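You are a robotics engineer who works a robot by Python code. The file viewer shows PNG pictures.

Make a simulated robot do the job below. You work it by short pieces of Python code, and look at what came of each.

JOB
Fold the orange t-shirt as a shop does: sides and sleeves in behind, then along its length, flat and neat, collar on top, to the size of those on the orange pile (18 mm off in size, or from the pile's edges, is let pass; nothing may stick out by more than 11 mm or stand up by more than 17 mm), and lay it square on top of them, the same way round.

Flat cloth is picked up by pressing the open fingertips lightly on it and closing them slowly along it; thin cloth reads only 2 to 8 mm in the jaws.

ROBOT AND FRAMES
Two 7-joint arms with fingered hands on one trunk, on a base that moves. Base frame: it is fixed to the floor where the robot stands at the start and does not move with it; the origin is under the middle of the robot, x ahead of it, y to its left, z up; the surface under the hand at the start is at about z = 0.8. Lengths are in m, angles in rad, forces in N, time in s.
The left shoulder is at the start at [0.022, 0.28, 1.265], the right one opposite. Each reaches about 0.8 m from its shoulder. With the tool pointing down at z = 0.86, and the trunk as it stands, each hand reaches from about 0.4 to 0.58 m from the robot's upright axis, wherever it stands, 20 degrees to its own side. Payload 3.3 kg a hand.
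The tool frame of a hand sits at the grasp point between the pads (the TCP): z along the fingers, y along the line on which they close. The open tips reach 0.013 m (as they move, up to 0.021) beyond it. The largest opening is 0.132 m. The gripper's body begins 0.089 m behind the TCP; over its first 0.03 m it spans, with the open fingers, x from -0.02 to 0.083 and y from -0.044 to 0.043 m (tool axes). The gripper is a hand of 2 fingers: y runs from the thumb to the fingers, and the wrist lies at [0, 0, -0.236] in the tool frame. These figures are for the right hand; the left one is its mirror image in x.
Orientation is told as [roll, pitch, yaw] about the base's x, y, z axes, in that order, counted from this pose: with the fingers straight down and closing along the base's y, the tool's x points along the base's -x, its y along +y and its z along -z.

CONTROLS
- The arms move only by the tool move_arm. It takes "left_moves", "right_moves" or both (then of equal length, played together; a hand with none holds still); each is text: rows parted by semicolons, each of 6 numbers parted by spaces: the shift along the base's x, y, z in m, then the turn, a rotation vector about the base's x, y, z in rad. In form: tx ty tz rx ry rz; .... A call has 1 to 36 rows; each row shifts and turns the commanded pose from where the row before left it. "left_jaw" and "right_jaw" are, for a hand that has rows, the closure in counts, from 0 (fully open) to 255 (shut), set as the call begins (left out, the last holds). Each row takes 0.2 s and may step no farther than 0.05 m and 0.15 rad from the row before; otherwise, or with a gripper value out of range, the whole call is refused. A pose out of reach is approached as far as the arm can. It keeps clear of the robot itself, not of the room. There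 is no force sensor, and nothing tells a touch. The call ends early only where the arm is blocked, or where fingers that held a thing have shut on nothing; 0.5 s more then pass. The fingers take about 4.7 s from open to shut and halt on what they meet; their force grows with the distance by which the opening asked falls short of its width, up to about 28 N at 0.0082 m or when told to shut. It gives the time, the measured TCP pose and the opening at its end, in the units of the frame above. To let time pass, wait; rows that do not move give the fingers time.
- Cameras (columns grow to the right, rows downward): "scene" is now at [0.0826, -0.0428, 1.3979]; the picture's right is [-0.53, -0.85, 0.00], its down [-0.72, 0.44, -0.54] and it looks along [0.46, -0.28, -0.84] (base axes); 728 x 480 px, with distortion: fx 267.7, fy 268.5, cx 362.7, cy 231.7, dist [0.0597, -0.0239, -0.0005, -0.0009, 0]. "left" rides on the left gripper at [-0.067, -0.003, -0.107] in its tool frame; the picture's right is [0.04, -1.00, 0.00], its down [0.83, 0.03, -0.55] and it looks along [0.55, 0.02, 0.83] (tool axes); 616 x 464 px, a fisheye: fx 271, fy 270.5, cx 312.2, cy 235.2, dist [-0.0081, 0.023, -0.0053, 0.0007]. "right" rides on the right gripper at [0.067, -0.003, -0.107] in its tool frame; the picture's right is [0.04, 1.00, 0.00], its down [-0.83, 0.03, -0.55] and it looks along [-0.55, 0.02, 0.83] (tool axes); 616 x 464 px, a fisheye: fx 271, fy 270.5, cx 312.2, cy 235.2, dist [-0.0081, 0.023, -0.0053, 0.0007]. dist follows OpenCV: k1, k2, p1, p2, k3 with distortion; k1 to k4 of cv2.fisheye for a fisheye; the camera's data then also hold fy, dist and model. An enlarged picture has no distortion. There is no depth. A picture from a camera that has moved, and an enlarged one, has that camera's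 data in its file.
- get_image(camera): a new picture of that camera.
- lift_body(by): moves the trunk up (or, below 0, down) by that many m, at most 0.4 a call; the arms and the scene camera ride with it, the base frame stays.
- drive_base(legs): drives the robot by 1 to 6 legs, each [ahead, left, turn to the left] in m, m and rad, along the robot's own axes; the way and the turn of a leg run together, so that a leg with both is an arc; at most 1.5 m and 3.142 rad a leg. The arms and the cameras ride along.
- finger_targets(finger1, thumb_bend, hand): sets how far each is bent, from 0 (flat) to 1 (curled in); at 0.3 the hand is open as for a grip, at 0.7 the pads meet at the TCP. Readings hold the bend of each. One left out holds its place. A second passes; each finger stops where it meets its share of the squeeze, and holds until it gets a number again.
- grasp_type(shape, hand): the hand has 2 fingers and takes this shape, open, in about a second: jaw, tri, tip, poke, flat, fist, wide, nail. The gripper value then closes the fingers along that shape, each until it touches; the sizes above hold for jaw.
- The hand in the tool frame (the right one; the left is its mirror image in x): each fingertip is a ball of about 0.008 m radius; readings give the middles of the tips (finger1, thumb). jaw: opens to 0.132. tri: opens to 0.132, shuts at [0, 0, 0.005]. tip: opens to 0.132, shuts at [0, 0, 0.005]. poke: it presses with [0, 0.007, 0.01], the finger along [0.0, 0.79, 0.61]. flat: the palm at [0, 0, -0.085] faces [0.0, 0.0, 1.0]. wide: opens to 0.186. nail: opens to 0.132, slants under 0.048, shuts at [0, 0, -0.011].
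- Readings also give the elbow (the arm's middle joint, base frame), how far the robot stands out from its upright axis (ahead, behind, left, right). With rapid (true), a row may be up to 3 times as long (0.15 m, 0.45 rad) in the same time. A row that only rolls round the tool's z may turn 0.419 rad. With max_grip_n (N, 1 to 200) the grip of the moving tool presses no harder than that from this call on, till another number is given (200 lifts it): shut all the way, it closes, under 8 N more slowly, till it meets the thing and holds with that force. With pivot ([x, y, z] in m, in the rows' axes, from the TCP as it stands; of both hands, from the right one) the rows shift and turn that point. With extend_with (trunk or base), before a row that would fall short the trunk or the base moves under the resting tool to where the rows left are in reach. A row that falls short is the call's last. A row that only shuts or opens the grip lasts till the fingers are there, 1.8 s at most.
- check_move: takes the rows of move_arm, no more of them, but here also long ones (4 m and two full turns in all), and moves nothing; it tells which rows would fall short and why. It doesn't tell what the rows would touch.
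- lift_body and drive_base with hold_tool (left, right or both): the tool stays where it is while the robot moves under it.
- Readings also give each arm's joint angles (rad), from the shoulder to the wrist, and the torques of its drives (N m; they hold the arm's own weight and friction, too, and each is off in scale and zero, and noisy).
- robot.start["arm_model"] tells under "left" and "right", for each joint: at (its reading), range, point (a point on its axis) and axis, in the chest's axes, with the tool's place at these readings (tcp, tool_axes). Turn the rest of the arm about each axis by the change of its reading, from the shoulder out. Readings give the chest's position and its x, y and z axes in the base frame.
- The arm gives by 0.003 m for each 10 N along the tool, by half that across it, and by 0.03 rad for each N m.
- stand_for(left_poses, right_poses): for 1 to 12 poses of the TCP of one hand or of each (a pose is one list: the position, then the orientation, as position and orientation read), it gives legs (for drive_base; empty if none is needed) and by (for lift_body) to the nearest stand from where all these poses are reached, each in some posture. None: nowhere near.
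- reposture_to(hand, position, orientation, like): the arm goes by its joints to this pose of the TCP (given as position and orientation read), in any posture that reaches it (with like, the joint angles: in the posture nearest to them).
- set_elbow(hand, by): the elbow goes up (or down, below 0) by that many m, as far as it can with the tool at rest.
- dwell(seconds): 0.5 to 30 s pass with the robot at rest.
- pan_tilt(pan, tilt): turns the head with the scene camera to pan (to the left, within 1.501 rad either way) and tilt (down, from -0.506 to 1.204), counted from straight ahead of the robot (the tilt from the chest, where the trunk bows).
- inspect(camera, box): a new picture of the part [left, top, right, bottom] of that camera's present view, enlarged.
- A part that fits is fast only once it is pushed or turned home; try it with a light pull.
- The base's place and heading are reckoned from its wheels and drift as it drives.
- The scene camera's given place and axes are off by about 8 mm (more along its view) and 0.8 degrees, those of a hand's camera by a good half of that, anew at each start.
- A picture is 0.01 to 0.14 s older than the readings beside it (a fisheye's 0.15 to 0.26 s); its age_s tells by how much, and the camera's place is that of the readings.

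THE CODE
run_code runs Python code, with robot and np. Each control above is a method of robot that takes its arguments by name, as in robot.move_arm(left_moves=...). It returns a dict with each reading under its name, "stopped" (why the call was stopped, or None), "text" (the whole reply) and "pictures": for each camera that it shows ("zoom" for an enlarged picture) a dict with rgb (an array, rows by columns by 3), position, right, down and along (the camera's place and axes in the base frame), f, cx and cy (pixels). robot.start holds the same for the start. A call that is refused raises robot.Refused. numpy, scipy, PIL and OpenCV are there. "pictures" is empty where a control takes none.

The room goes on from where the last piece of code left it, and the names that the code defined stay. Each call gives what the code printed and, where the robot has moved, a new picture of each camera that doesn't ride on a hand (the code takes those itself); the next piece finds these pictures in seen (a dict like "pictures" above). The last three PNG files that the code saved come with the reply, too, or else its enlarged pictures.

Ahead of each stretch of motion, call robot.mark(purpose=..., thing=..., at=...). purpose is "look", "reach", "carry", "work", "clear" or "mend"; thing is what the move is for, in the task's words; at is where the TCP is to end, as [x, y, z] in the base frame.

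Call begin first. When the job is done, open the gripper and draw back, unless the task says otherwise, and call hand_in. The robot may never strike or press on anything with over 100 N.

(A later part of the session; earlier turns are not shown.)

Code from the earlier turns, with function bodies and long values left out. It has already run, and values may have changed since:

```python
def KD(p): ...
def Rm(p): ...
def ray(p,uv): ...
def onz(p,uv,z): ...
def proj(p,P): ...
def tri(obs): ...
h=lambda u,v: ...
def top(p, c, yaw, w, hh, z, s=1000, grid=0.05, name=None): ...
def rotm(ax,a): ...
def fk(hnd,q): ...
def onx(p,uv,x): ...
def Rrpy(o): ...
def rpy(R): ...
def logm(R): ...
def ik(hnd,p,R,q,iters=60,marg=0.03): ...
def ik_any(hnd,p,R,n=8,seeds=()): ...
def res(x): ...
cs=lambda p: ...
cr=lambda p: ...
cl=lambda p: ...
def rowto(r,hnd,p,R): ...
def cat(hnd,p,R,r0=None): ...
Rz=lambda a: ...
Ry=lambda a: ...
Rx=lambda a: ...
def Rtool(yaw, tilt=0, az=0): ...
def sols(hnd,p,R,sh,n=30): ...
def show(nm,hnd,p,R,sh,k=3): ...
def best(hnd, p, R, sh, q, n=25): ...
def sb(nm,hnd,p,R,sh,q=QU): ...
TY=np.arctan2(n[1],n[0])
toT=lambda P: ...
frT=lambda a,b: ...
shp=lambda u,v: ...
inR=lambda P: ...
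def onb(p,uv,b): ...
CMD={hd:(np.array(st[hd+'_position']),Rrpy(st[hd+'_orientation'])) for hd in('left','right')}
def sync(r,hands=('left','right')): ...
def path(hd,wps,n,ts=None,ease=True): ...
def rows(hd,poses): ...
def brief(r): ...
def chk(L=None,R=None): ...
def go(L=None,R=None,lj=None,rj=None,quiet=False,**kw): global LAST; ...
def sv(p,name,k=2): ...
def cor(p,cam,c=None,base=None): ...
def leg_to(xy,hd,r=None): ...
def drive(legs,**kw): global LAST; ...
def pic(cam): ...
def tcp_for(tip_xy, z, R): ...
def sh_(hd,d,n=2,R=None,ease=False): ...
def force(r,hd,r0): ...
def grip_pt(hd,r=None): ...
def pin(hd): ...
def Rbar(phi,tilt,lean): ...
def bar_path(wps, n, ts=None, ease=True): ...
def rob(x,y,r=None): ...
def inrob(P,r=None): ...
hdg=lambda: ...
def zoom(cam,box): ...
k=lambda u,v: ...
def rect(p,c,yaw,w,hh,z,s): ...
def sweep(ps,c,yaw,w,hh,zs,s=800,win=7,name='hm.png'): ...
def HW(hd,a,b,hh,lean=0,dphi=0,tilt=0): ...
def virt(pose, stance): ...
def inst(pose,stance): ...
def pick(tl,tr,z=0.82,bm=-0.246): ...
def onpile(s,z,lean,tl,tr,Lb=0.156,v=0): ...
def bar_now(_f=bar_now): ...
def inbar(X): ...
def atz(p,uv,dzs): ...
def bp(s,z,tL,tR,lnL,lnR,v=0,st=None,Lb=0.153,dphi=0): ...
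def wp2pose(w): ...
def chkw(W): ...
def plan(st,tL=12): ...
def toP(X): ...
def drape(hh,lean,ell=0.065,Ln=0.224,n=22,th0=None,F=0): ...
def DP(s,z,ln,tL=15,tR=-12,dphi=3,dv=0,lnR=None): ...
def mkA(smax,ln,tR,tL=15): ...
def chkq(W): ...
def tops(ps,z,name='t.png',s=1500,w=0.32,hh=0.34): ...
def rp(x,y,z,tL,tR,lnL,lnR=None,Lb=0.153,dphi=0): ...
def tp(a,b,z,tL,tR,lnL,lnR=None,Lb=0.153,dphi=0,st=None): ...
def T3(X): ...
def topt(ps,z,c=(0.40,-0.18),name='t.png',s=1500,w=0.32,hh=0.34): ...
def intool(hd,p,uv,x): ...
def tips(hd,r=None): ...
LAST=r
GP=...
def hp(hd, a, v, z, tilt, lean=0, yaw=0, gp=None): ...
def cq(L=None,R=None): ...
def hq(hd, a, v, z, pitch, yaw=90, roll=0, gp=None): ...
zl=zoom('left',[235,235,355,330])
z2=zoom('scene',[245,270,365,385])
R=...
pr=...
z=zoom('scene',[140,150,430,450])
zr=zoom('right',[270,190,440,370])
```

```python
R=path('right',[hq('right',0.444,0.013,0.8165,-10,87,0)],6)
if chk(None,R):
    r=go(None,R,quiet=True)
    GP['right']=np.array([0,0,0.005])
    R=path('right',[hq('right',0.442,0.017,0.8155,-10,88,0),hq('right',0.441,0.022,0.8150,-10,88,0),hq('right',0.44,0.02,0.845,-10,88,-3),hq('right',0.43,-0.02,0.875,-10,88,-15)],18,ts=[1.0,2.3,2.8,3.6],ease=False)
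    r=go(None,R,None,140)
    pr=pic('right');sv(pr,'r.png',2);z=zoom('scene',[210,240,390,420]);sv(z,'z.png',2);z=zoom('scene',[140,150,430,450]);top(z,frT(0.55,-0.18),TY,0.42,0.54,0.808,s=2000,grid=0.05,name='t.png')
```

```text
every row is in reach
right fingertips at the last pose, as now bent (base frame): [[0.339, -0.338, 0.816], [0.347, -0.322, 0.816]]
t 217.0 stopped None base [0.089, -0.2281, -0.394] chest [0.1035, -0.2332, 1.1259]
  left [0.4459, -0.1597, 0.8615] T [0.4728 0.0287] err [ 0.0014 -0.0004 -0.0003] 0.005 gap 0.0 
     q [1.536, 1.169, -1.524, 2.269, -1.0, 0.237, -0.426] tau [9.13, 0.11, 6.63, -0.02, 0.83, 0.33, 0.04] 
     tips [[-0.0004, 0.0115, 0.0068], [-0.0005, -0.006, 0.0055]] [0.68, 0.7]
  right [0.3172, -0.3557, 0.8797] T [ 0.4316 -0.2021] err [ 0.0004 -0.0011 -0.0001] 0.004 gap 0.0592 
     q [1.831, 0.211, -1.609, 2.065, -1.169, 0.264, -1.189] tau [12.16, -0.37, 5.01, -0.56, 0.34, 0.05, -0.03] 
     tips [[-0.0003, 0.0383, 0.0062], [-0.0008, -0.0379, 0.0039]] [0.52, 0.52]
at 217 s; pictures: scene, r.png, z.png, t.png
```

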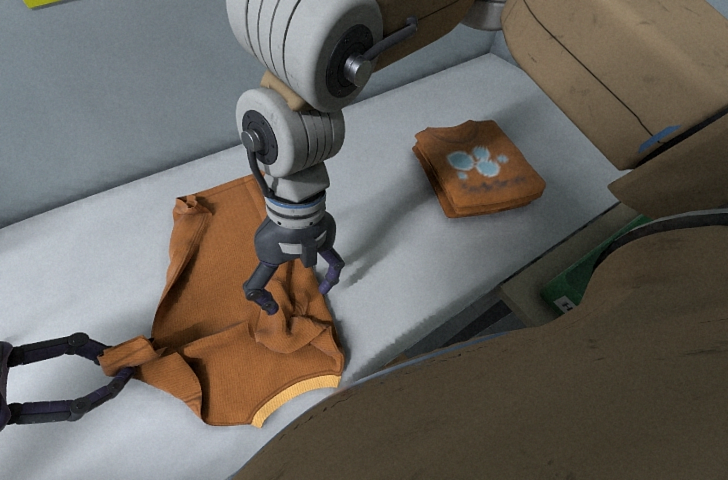

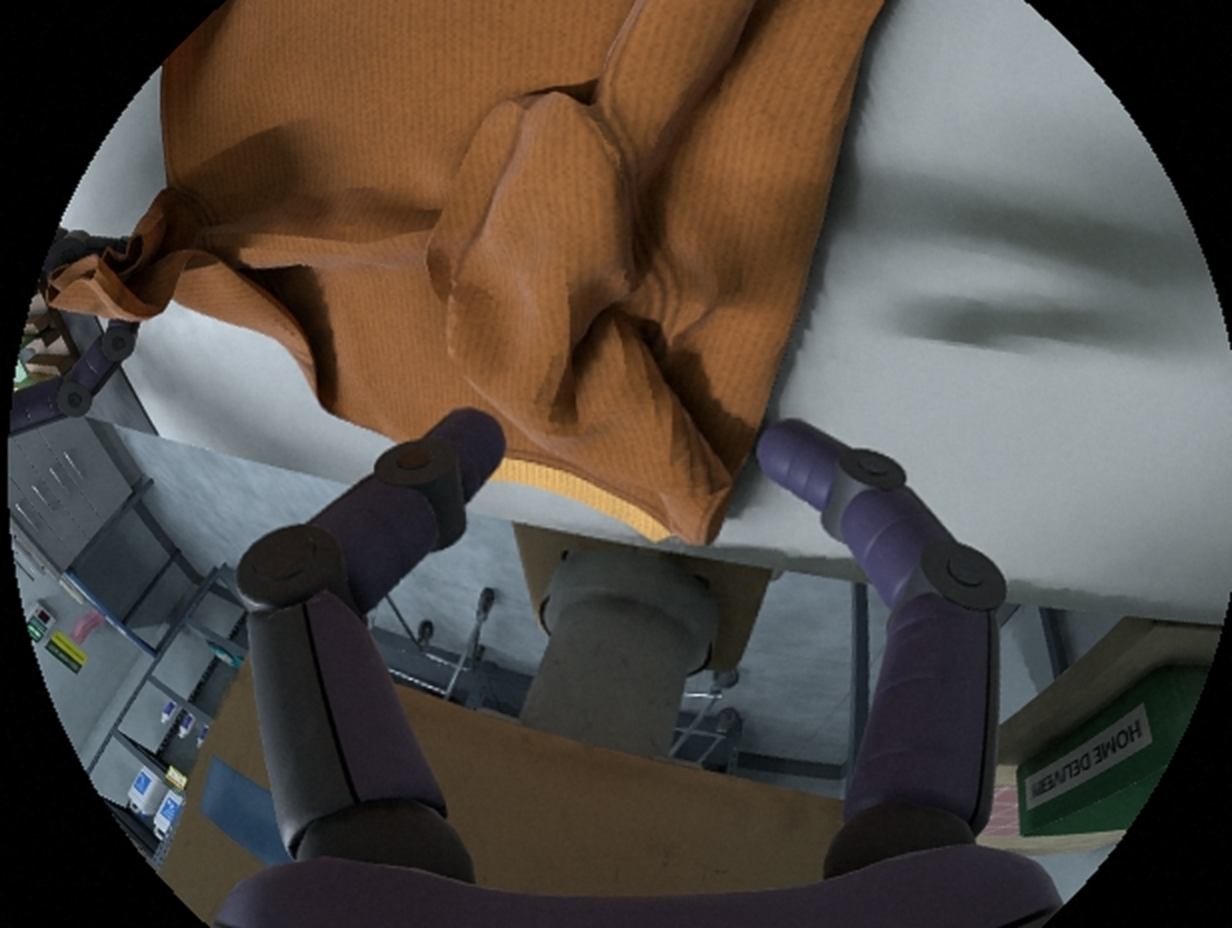

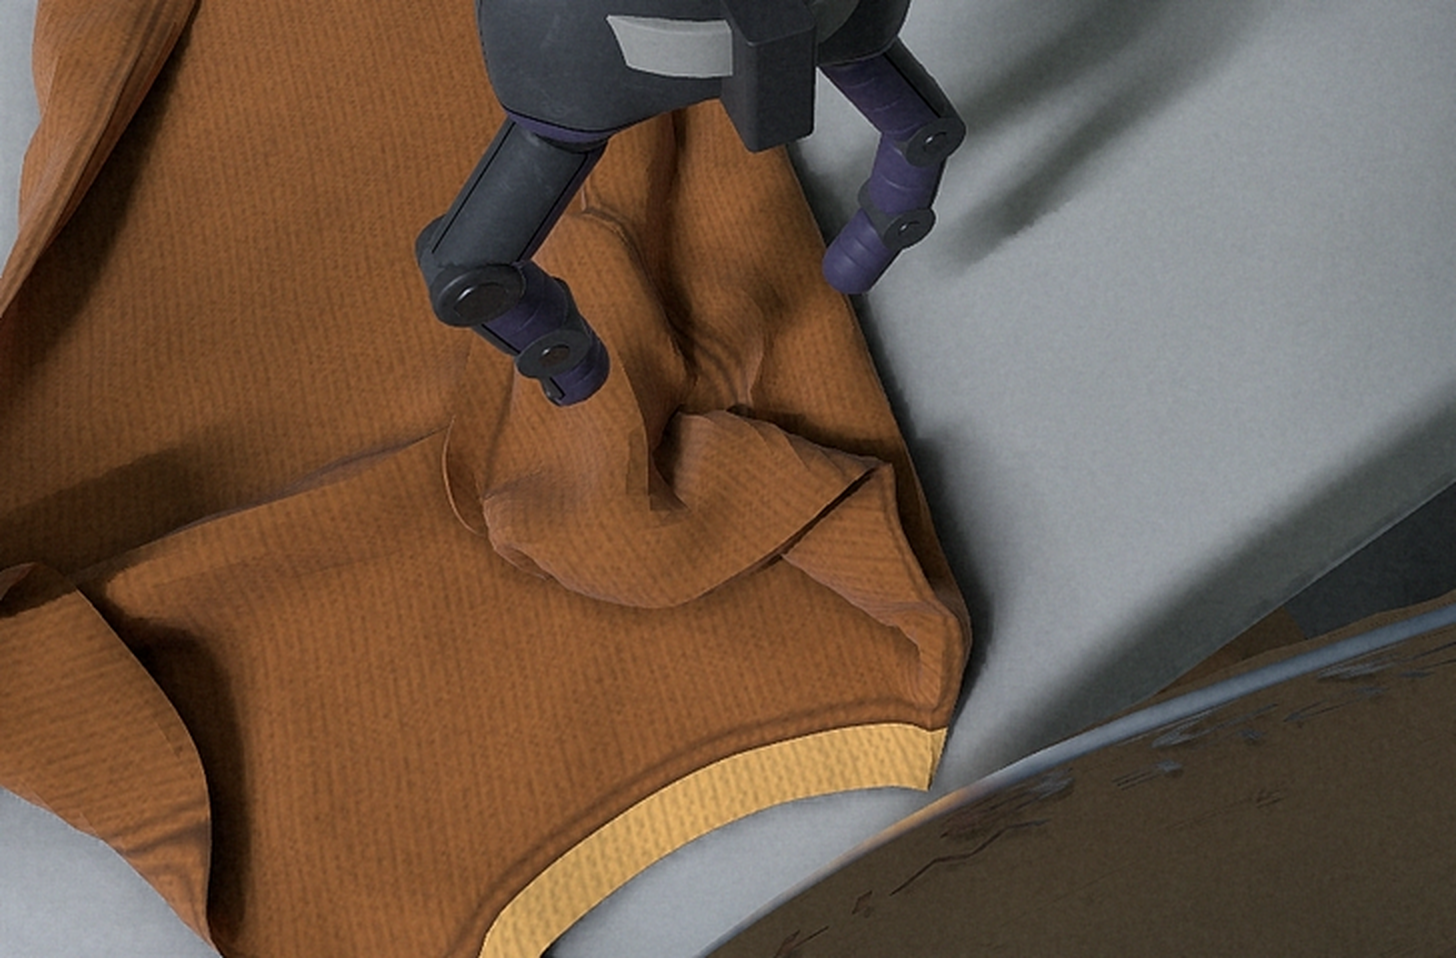

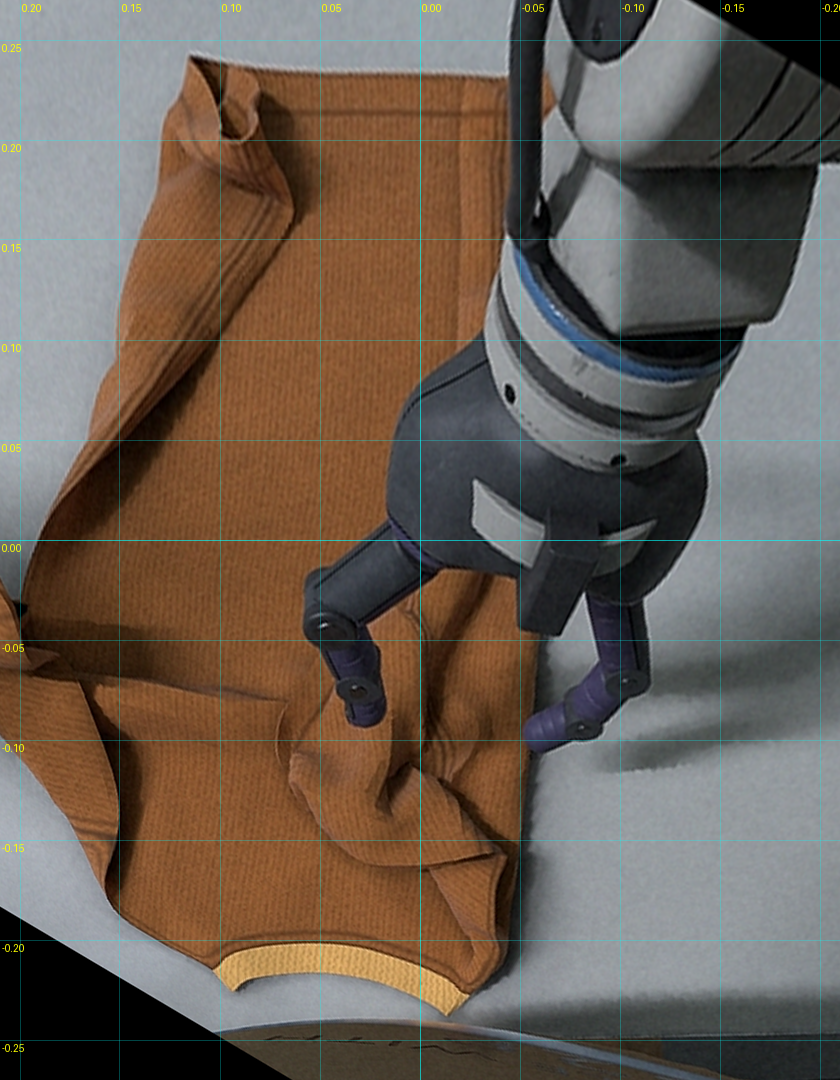

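```python
import inspect as _ins
p=pic('scene'); sv(p,'s.png',2)
z=zoom('scene',[140,150,430,450]); sv(z,'z.png',1)
top(z,frT(0.55,-0.18),TY,0.42,0.54,0.808,s=2000,grid=0.05,name='t.png')
print(CMD, GP)
```

```text
<lambda> (u, v)
{'left': (array([ 0.4445, -0.1593,  0.8618]), array([[-0.3185, -0.9193, -0.2314],
       [-0.7437,  0.3937, -0.5403],
       [ 0.5878, -0.    , -0.809 ]])), 'right': (array([ 0.3168, -0.3546,  0.8798]), array([[ 0.9092, -0.4122, -0.0593],
       [-0.3771, -0.8753,  0.3027],
       [-0.1767, -0.2528, -0.9513]]))} {'left': array([0.0001, 0.0034, 0.006 ]), 'right': array([0.   , 0.   , 0.005])}
at 217 s; pictures: s.png, z.png, t.png
```

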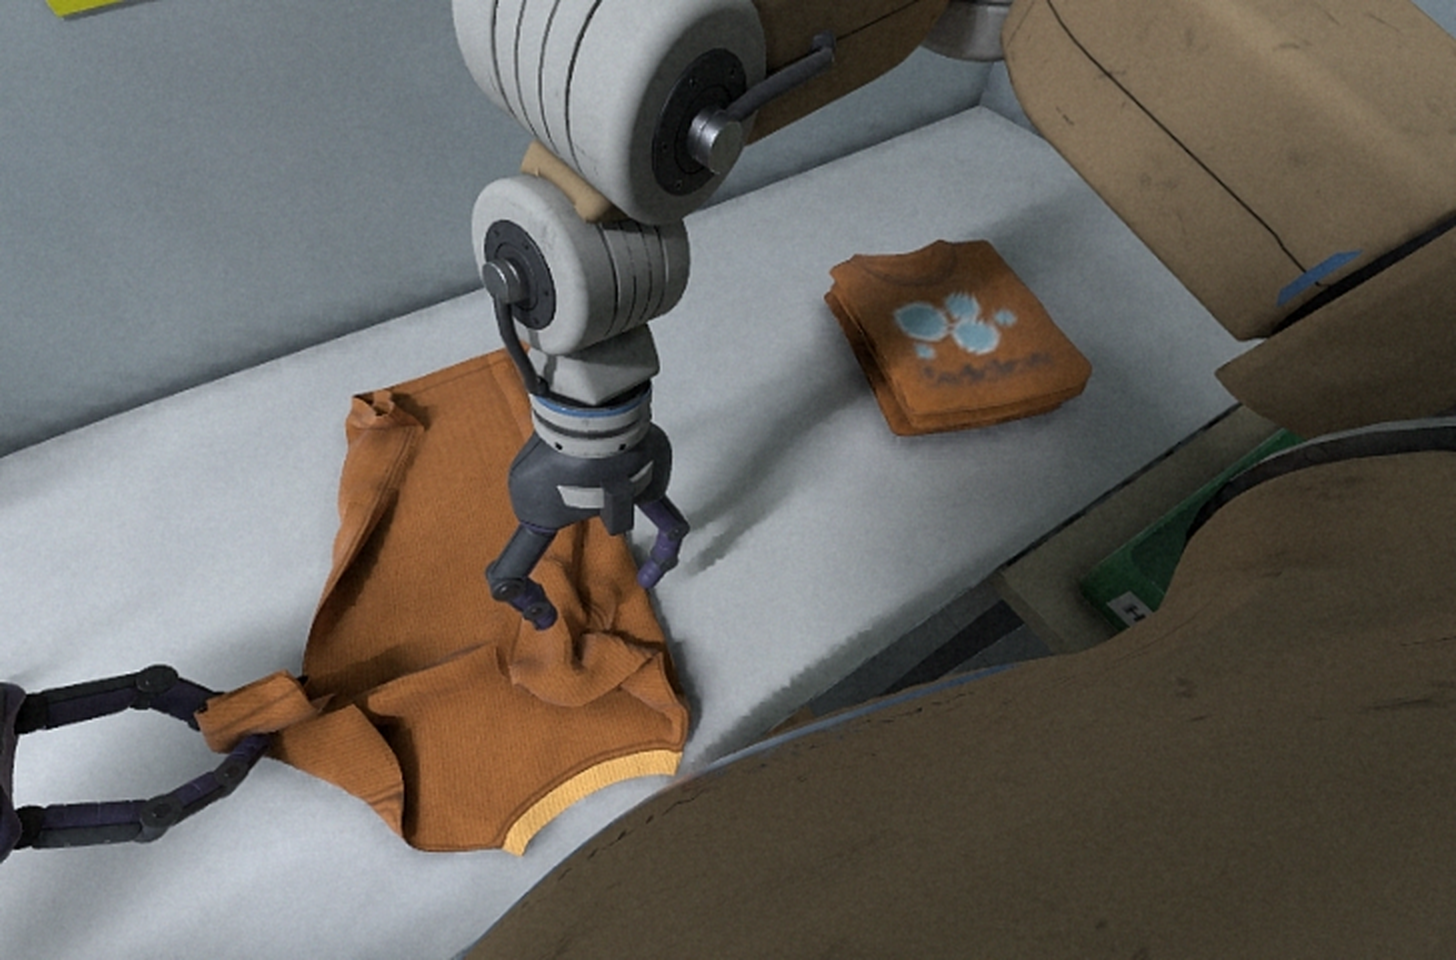

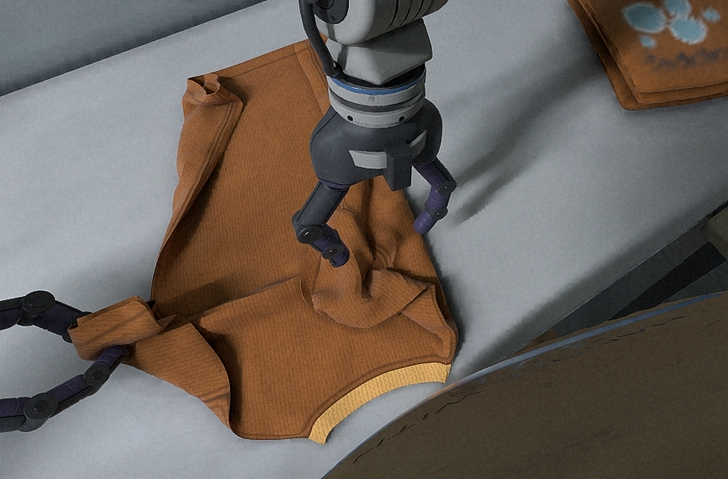

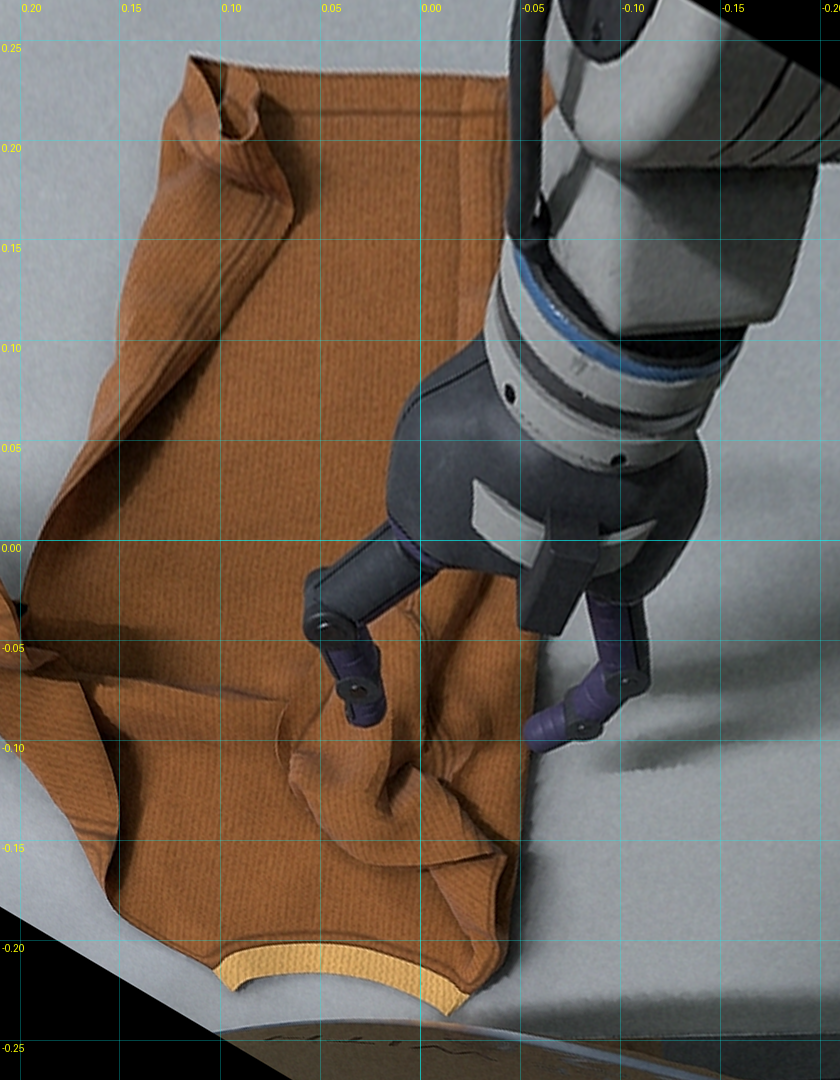

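```python
pr=pic('right'); sv(pr,'r.png',2)
pl=pic('left'); sv(pl,'l.png',2)
z=zoom('scene',[230,260,370,390]); sv(z,'z.png',2)
print(tips('left'),tips('right'))
```

```text
[[0.4613, 0.025, 0.8558], [0.4788, 0.0259, 0.8568]] [[0.4289, -0.2376, 0.8642], [0.4314, -0.1645, 0.8857]]
at 217 s; pictures: r.png, l.png, z.png
```

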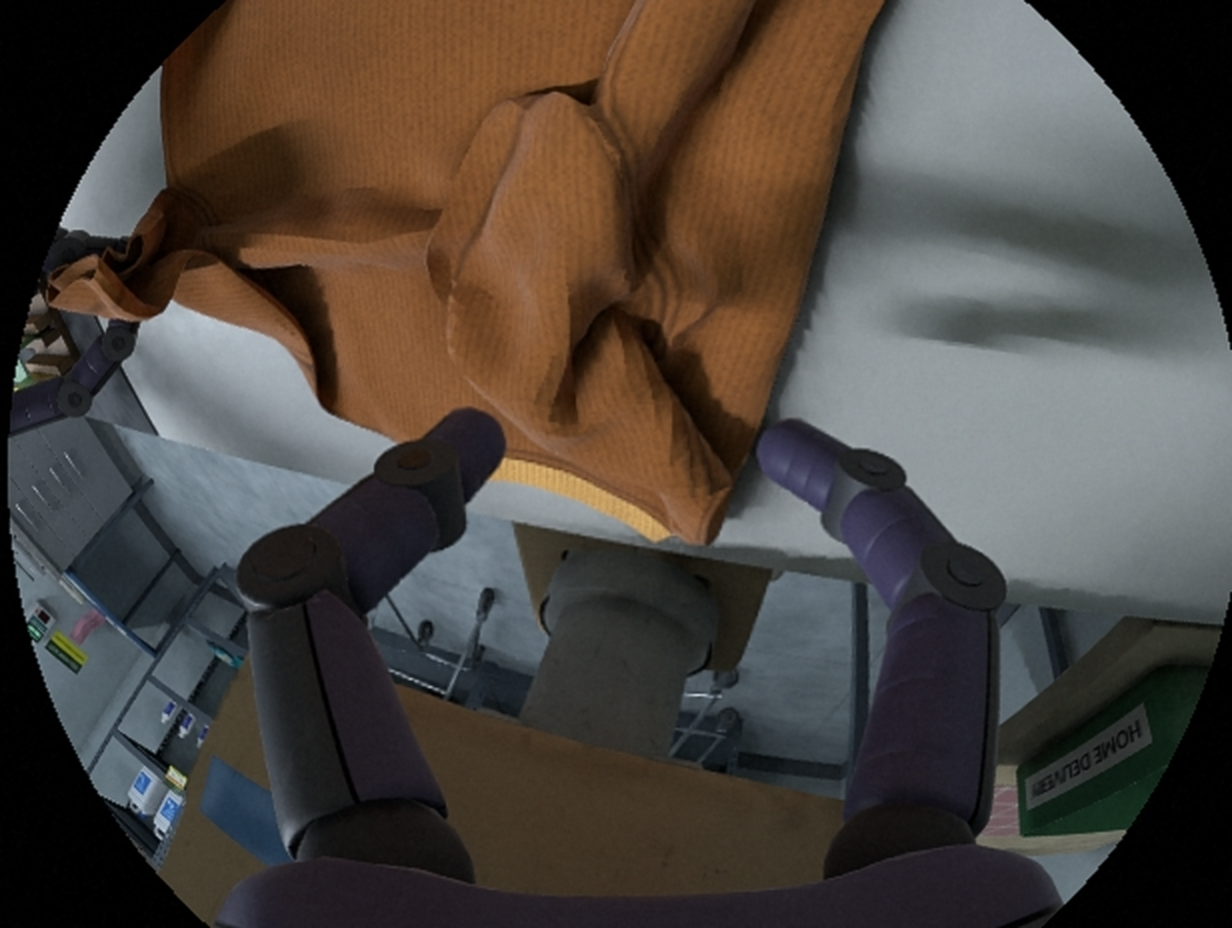

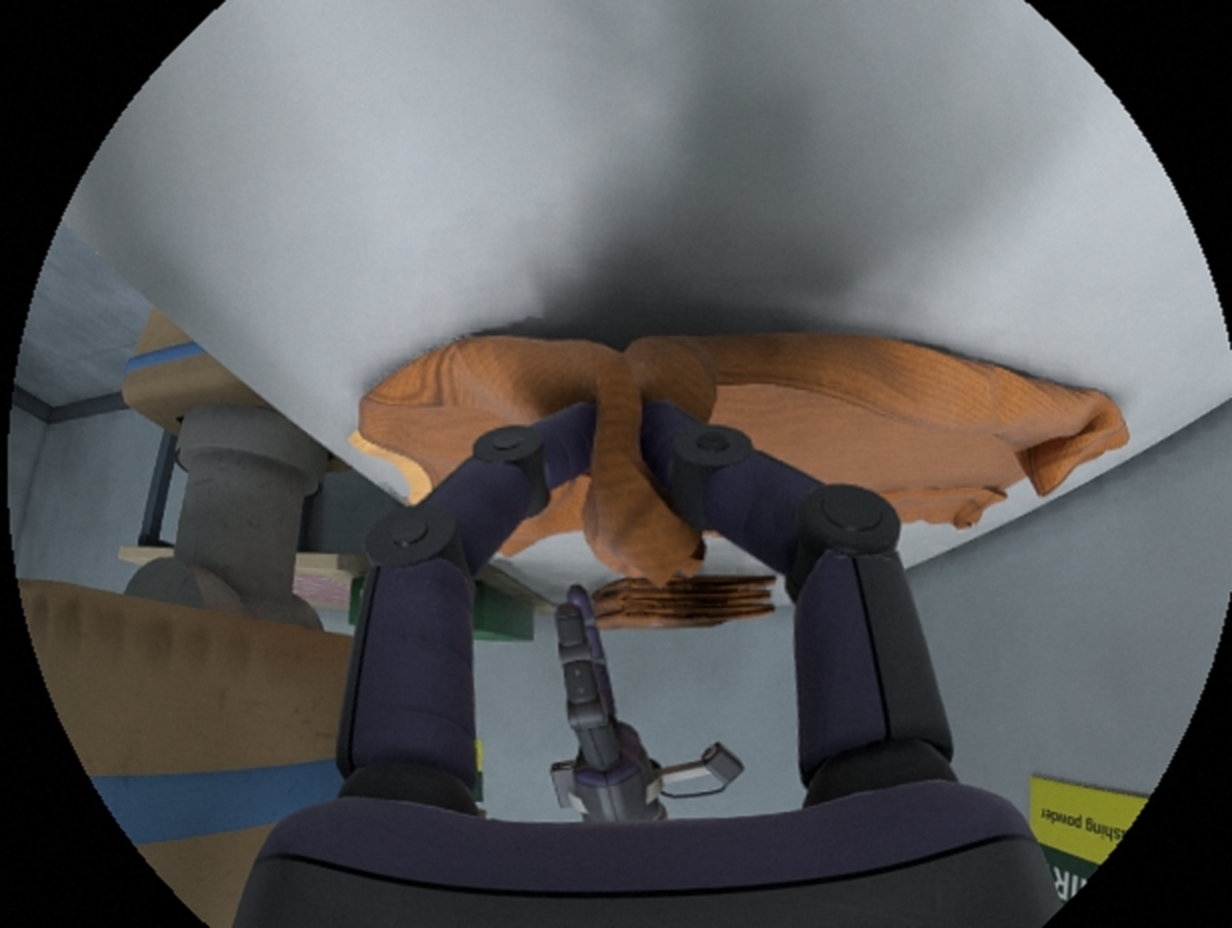

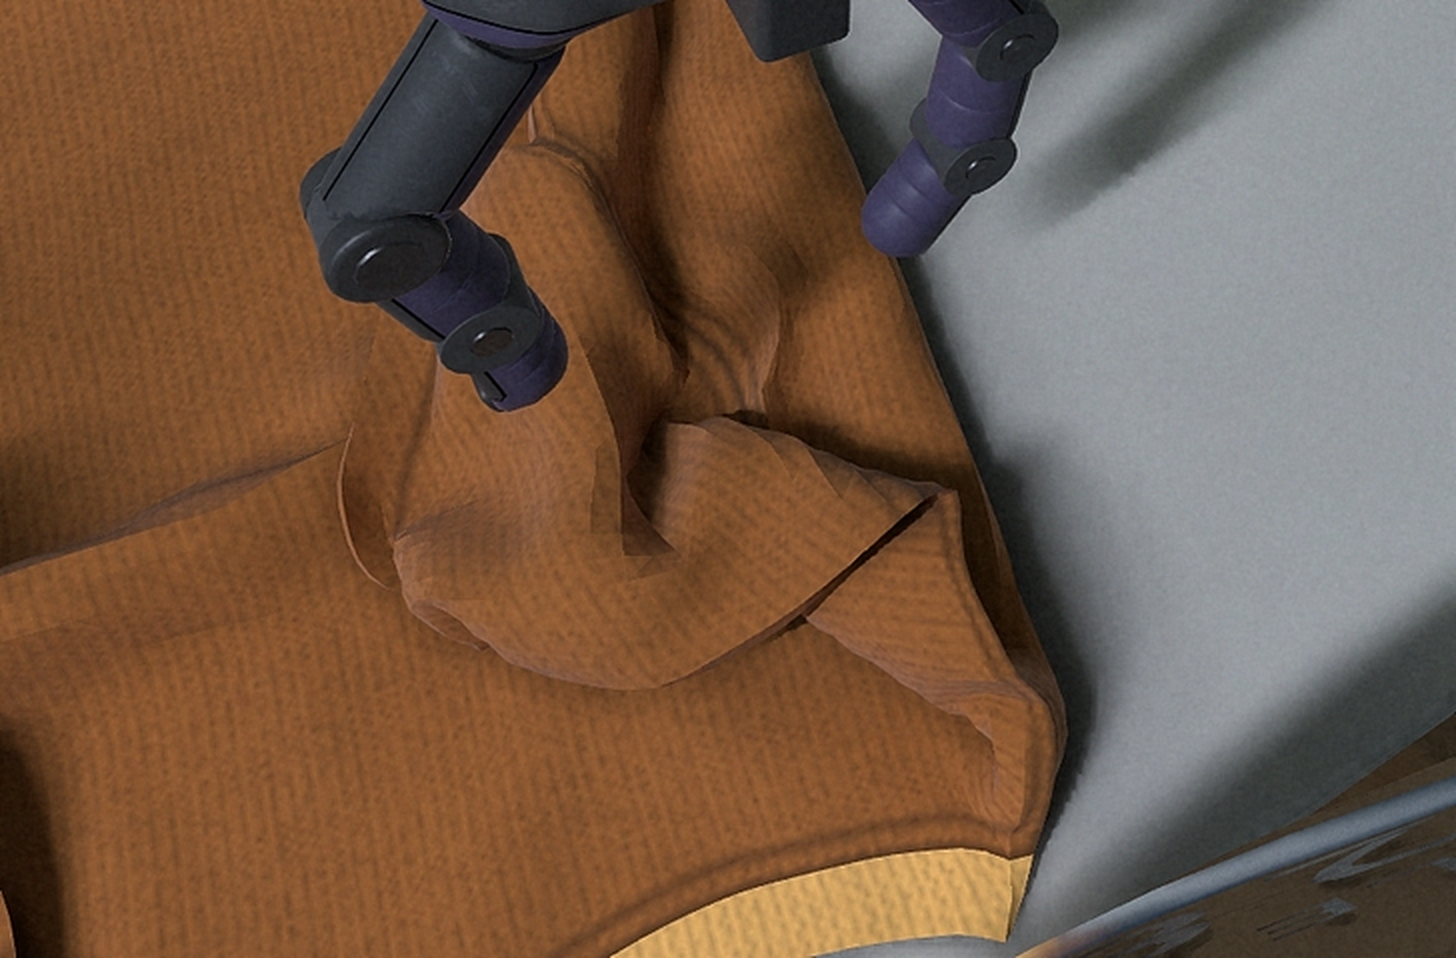

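```python
import time
p0=robot.start['pictures']['scene']
top(p0,frT(0.58,-0.15),TY,0.8,0.7,0.803,s=1400,grid=0.05,name='t0.png')
zr=zoom('right',[180,20,400,290]); sv(zr,'zr.png',2)
top(pr,frT(0.45,-0.16),TY,0.3,0.3,0.82,s=3000,grid=0.025,name='tr.png')
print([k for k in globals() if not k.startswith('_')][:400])
```

```text
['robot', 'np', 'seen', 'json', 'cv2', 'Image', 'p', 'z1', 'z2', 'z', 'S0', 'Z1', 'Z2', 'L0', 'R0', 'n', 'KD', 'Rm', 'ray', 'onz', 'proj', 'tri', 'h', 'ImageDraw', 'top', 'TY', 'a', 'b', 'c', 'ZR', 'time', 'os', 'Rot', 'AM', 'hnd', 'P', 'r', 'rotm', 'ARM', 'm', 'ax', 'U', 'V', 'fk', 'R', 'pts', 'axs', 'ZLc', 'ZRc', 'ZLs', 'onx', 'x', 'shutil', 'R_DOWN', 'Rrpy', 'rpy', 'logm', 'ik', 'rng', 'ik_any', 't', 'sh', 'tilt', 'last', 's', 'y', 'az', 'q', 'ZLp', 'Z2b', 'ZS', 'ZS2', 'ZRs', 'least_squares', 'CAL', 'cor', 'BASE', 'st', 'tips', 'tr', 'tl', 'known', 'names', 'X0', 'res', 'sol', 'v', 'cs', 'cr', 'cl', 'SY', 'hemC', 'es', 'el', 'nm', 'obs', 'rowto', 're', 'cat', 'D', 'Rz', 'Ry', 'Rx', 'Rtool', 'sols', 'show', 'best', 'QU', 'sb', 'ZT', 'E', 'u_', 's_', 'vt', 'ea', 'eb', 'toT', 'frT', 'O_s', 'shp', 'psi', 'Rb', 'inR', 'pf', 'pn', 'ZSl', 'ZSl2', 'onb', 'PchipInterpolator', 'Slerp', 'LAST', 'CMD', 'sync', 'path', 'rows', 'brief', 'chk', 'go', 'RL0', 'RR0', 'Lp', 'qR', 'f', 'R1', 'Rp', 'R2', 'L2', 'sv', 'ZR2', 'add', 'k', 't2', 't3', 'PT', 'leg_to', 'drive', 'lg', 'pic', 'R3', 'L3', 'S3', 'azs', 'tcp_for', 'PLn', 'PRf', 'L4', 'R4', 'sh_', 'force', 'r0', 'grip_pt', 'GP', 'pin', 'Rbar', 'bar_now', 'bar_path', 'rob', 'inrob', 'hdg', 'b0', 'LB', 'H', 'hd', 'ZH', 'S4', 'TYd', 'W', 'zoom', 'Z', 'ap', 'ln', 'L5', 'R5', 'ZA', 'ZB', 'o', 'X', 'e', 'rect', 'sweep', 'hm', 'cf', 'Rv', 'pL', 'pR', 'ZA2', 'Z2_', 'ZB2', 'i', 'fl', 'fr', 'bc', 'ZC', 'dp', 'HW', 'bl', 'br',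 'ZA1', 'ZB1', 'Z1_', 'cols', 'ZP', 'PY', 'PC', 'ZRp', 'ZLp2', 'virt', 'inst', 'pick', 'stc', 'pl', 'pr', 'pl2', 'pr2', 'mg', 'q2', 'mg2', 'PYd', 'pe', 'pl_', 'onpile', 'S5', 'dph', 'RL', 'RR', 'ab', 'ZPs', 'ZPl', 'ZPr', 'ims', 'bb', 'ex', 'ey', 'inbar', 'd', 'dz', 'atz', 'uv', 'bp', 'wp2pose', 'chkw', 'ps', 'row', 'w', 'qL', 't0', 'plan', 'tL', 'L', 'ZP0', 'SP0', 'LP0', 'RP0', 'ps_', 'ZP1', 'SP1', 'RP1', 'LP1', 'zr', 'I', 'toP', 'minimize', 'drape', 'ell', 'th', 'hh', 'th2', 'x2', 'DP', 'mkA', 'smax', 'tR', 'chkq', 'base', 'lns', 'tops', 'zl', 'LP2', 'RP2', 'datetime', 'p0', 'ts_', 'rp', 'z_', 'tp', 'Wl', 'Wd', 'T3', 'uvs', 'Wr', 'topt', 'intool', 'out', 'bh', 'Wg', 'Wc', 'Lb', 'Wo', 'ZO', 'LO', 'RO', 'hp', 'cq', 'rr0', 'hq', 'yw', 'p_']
at 217 s; pictures: t0.png, zr.png, tr.png
```

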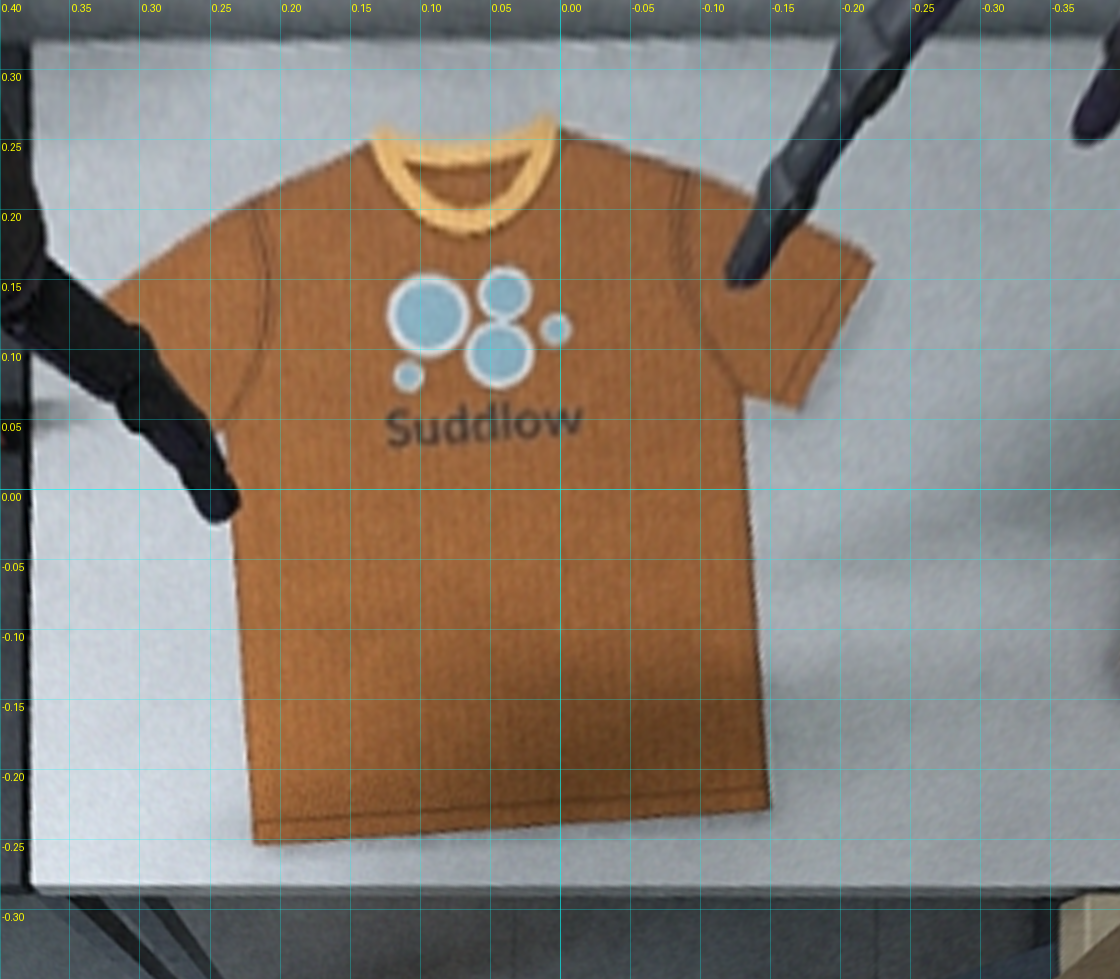

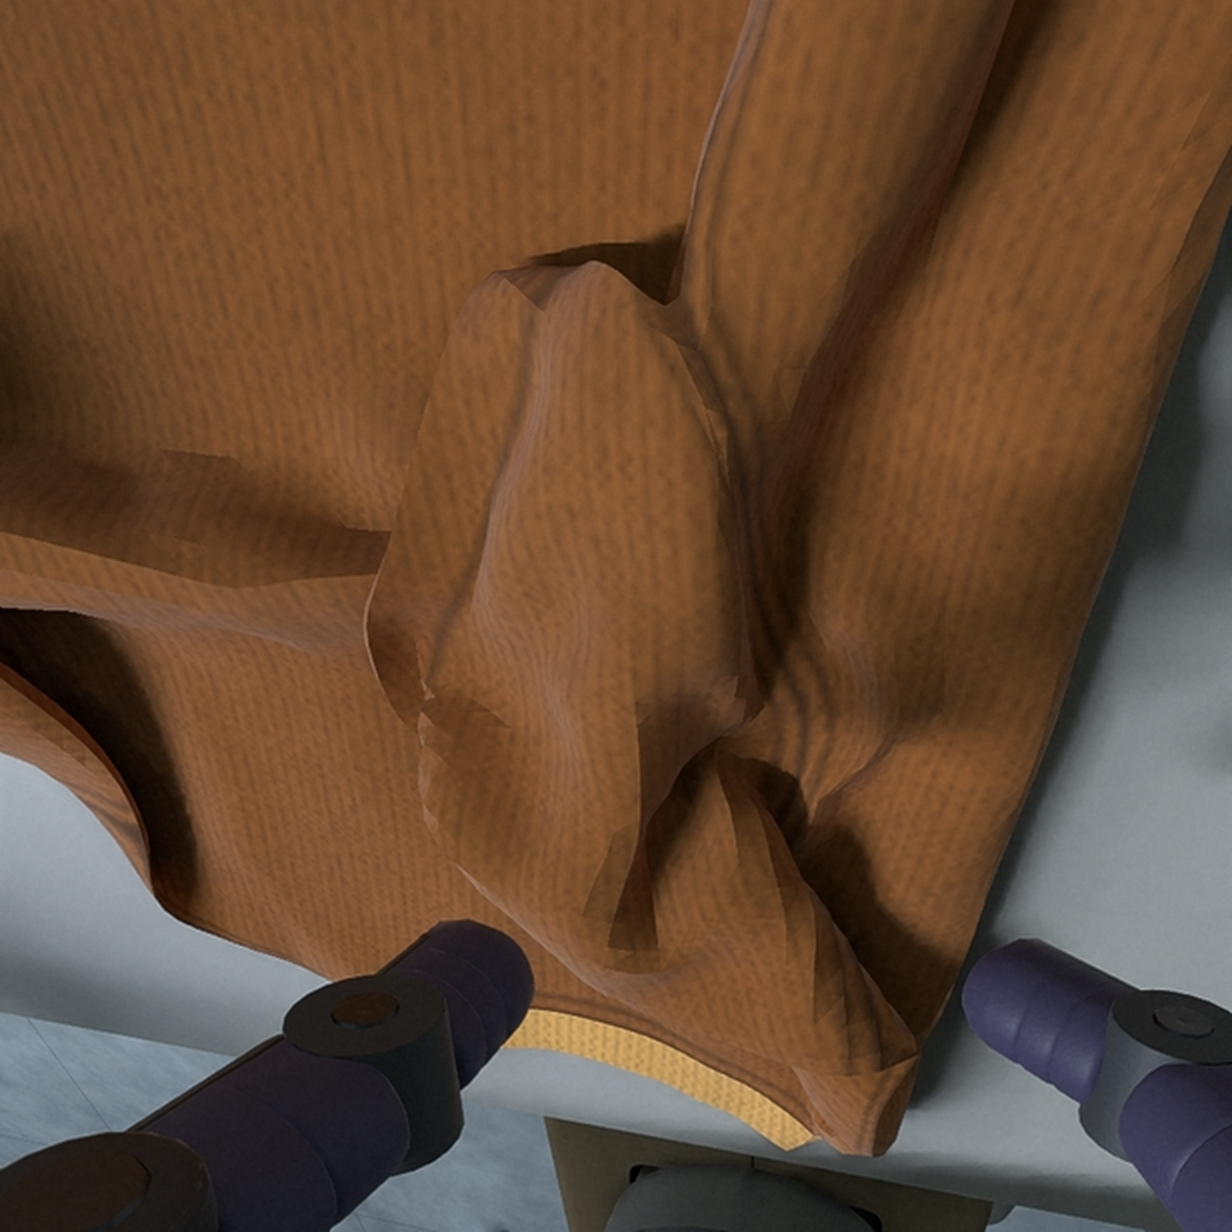

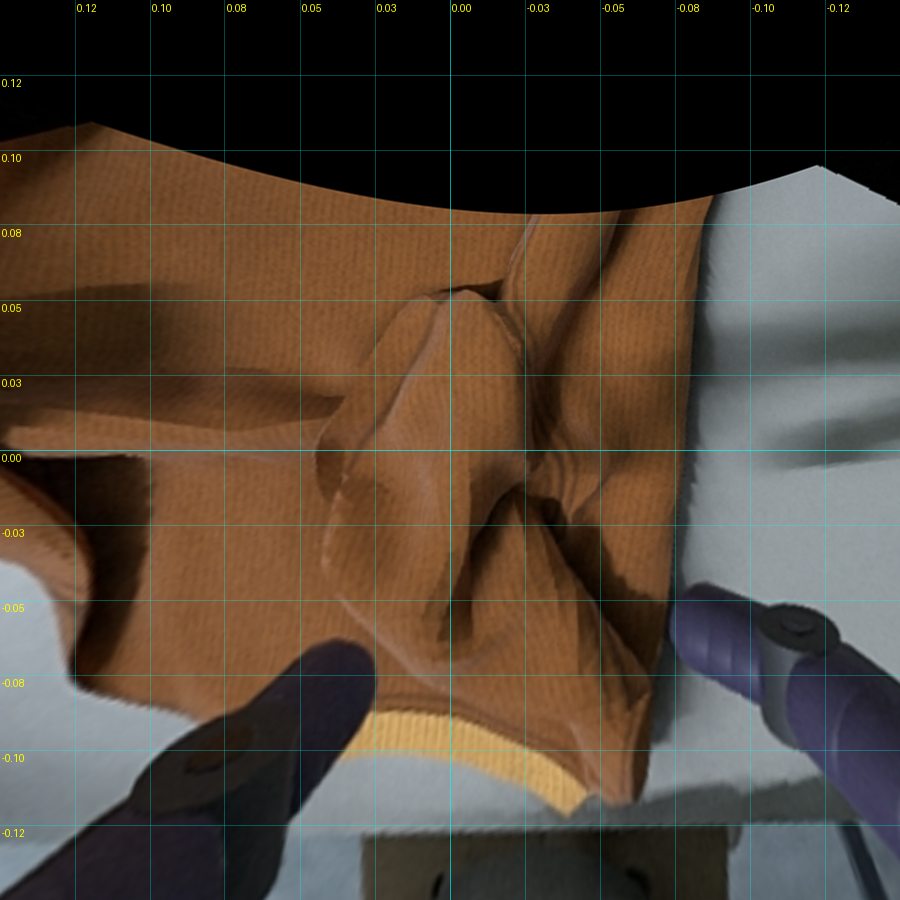

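```python
zs=zoom('scene',[230,260,370,390])
print(zs['rgb'].shape,zr['rgb'].shape)
prs={'cuff arc':((338,485),(367,620)),'underarm top':((530,143),(590,262)),'pleat tip':((950,493),(915,1055)),'kink':((395,540),(428,692)),'valley':((685,380),(745,715)),'notch':((665,550),(655,945)),'ridge2':((720,418),(718,752)),'collar tip':((1007,940),(790,1148))}
for k,(a_,b_) in prs.items():
    X=tri([(zs,h(*a_)),(zr,h(*b_))])
    try: X,e=X
    except: e=None
    t_=T3(X);print(k,t_[0],round(t_[1]+0.18,4),t_[2],e)
print(LAST['right_joint angles'],LAST['left_joint angles'])
print(LAST['text'])
```

```text
(479, 728, 3) (616, 616, 3)
cuff arc 0.4538216504261061 0.0655 0.82094063032618 [0.0022, 0.0022]
underarm top 0.5027374688120724 0.0072 0.8326639193814843 [0.003, 0.003]
pleat tip 0.38464641763065 -0.044 0.8353655962814783 [0.0025, 0.0025]
kink 0.43910824288465095 0.0598 0.8159139505458151 [0.0023, 0.0023]
valley 0.44081989507936625 -0.0043 0.814268868799697 [0.0012, 0.0012]
notch 0.4025791874158215 0.0093 0.836455700758228 [0.0028, 0.0028]
ridge2 0.43129689012429684 -0.0031 0.812327414951034 [0.0032, 0.0032]
collar tip 0.31181703357354157 -0.0158 0.8059094964090661 [0.0024, 0.0024]
[1.831, 0.211, -1.609, 2.065, -1.169, 0.264, -1.189] [1.536, 1.169, -1.524, 2.269, -1.0, 0.237, -0.426]
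clock: 217.0
left_position: [0.4459, -0.1597, 0.8615]
left_orientation: [-0.002, 0.632, 1.168]
left_finger_gap: 0.0
left_shape: jaw
left_bend: [0.68, 0.7]
left_fingertips: [[-0.0004, 0.0115, 0.0068], [-0.0005, -0.006, 0.0055]]
left_joint angles: [1.536, 1.169, -1.524, 2.269, -1.0, 0.237, -0.426]
left_joint torques: [9.13, 0.11, 6.63, -0.02, 0.83, 0.33, 0.04]
left_elbow: [0.452, 0.202, 1.116]
right_position: [0.3172, -0.3557, 0.8797]
right_orientation: [-0.257, -0.176, 2.745]
right_finger_gap: 0.0592
right_shape: jaw
right_bend: [0.52, 0.52]
right_fingertips: [[-0.0003, 0.0383, 0.0062], [-0.0008, -0.0379, 0.0039]]
right_joint angles: [1.831, 0.211, -1.609, 2.065, -1.169, 0.264, -1.189]
right_joint torques: [12.16, -0.37, 5.01, -0.56, 0.34, 0.05, -0.03]
right_elbow: [0.261, -0.639, 1.186]
right joints allow a turn about the tool's z of: [4.189, -1.745]
trunk travel left (down, up): [-0.408, 0.353]
robot x, y, heading: [0.089, -0.2281, -0.394]
stands out: [0.38, 0.3, 0.6, 0.37]
chest position: [0.1035, -0.2332, 1.1259]
chest axes: [[0.9227, -0.3819, -0.0521], [0.3824, 0.924, -0.0011], [0.0486, -0.0189, 0.9986]]
head pan, tilt: [-0.555, 0.997]
at 217 s; pictures: 600_zoom.png
```

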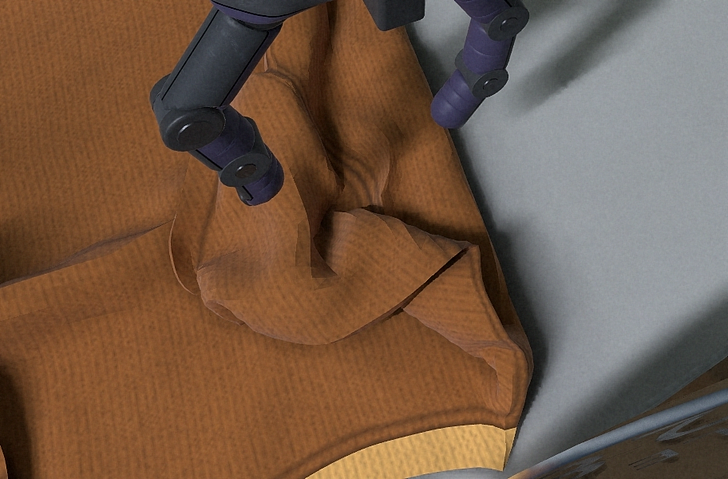

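```python
W=[hq('right',0.43,0.035,0.858,-10,88,-6),hq('right',0.43,0.043,0.8165,-10,88,-2)]
R=path('right',W,6,ts=[0.5,1])
print(cq(R=R))
for w in [hq('right',0.45,-0.03,0.94,-10,88,0),hq('right',0.45,-0.16,0.92,-10,88,0),hq('right',0.45,0.10,0.83,-10,88,-15)]:
    print(cq(R=R+[w]))
```

```text
every row is in reach
every row is in reach
every row is in reach
every row is in reach
at 217 s; pictures: scene
```

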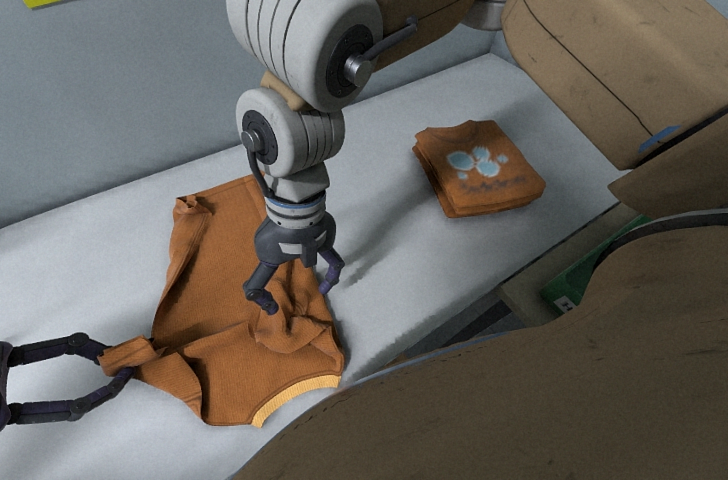

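```python
robot.mark(purpose='mend',thing='right sleeve of the orange t-shirt',at=[float(x) for x in W[-1][0]])
r=go(R=R,rj=163)
print(tips('right'))
pr=pic('right'); sv(pr,'r.png',2)
z=zoom('scene',[210,260,370,400]); sv(z,'z.png',2)
```

```text
t 218.6 stopped None base [0.089, -0.2281, -0.394] chest [0.1039, -0.2321, 1.1259]
  left [0.446, -0.1597, 0.8615] T [0.4729 0.0288] err [ 0.0015 -0.0004 -0.0003] 0.004 gap 0.0 
     q [1.538, 1.164, -1.522, 2.269, -1.002, 0.234, -0.422] tau [9.19, 0.17, 6.59, 0.17, 0.93, 0.27, 0.01] 
     tips [[-0.0004, 0.0115, 0.0068], [-0.0005, -0.006, 0.0055]] [0.68, 0.7]
  right [0.3421, -0.2969, 0.8205] T [ 0.4314 -0.1383] err [ 0.     -0.0012 -0.0009] 0.008 gap 0.048 
     q [1.801, -0.26, -1.782, 1.571, -1.232, 0.335, -1.244] tau [12.01, 0.27, 4.94, -0.84, 0.14, 0.07, -0.01] 
     tips [[0.0003, 0.0324, 0.0049], [-0.0009, -0.0327, 0.0044]] [0.55, 0.56]
[[0.4297, -0.1705, 0.8147], [0.4308, -0.1054, 0.8173]]
at 219 s; pictures: scene, r.png, z.png
```

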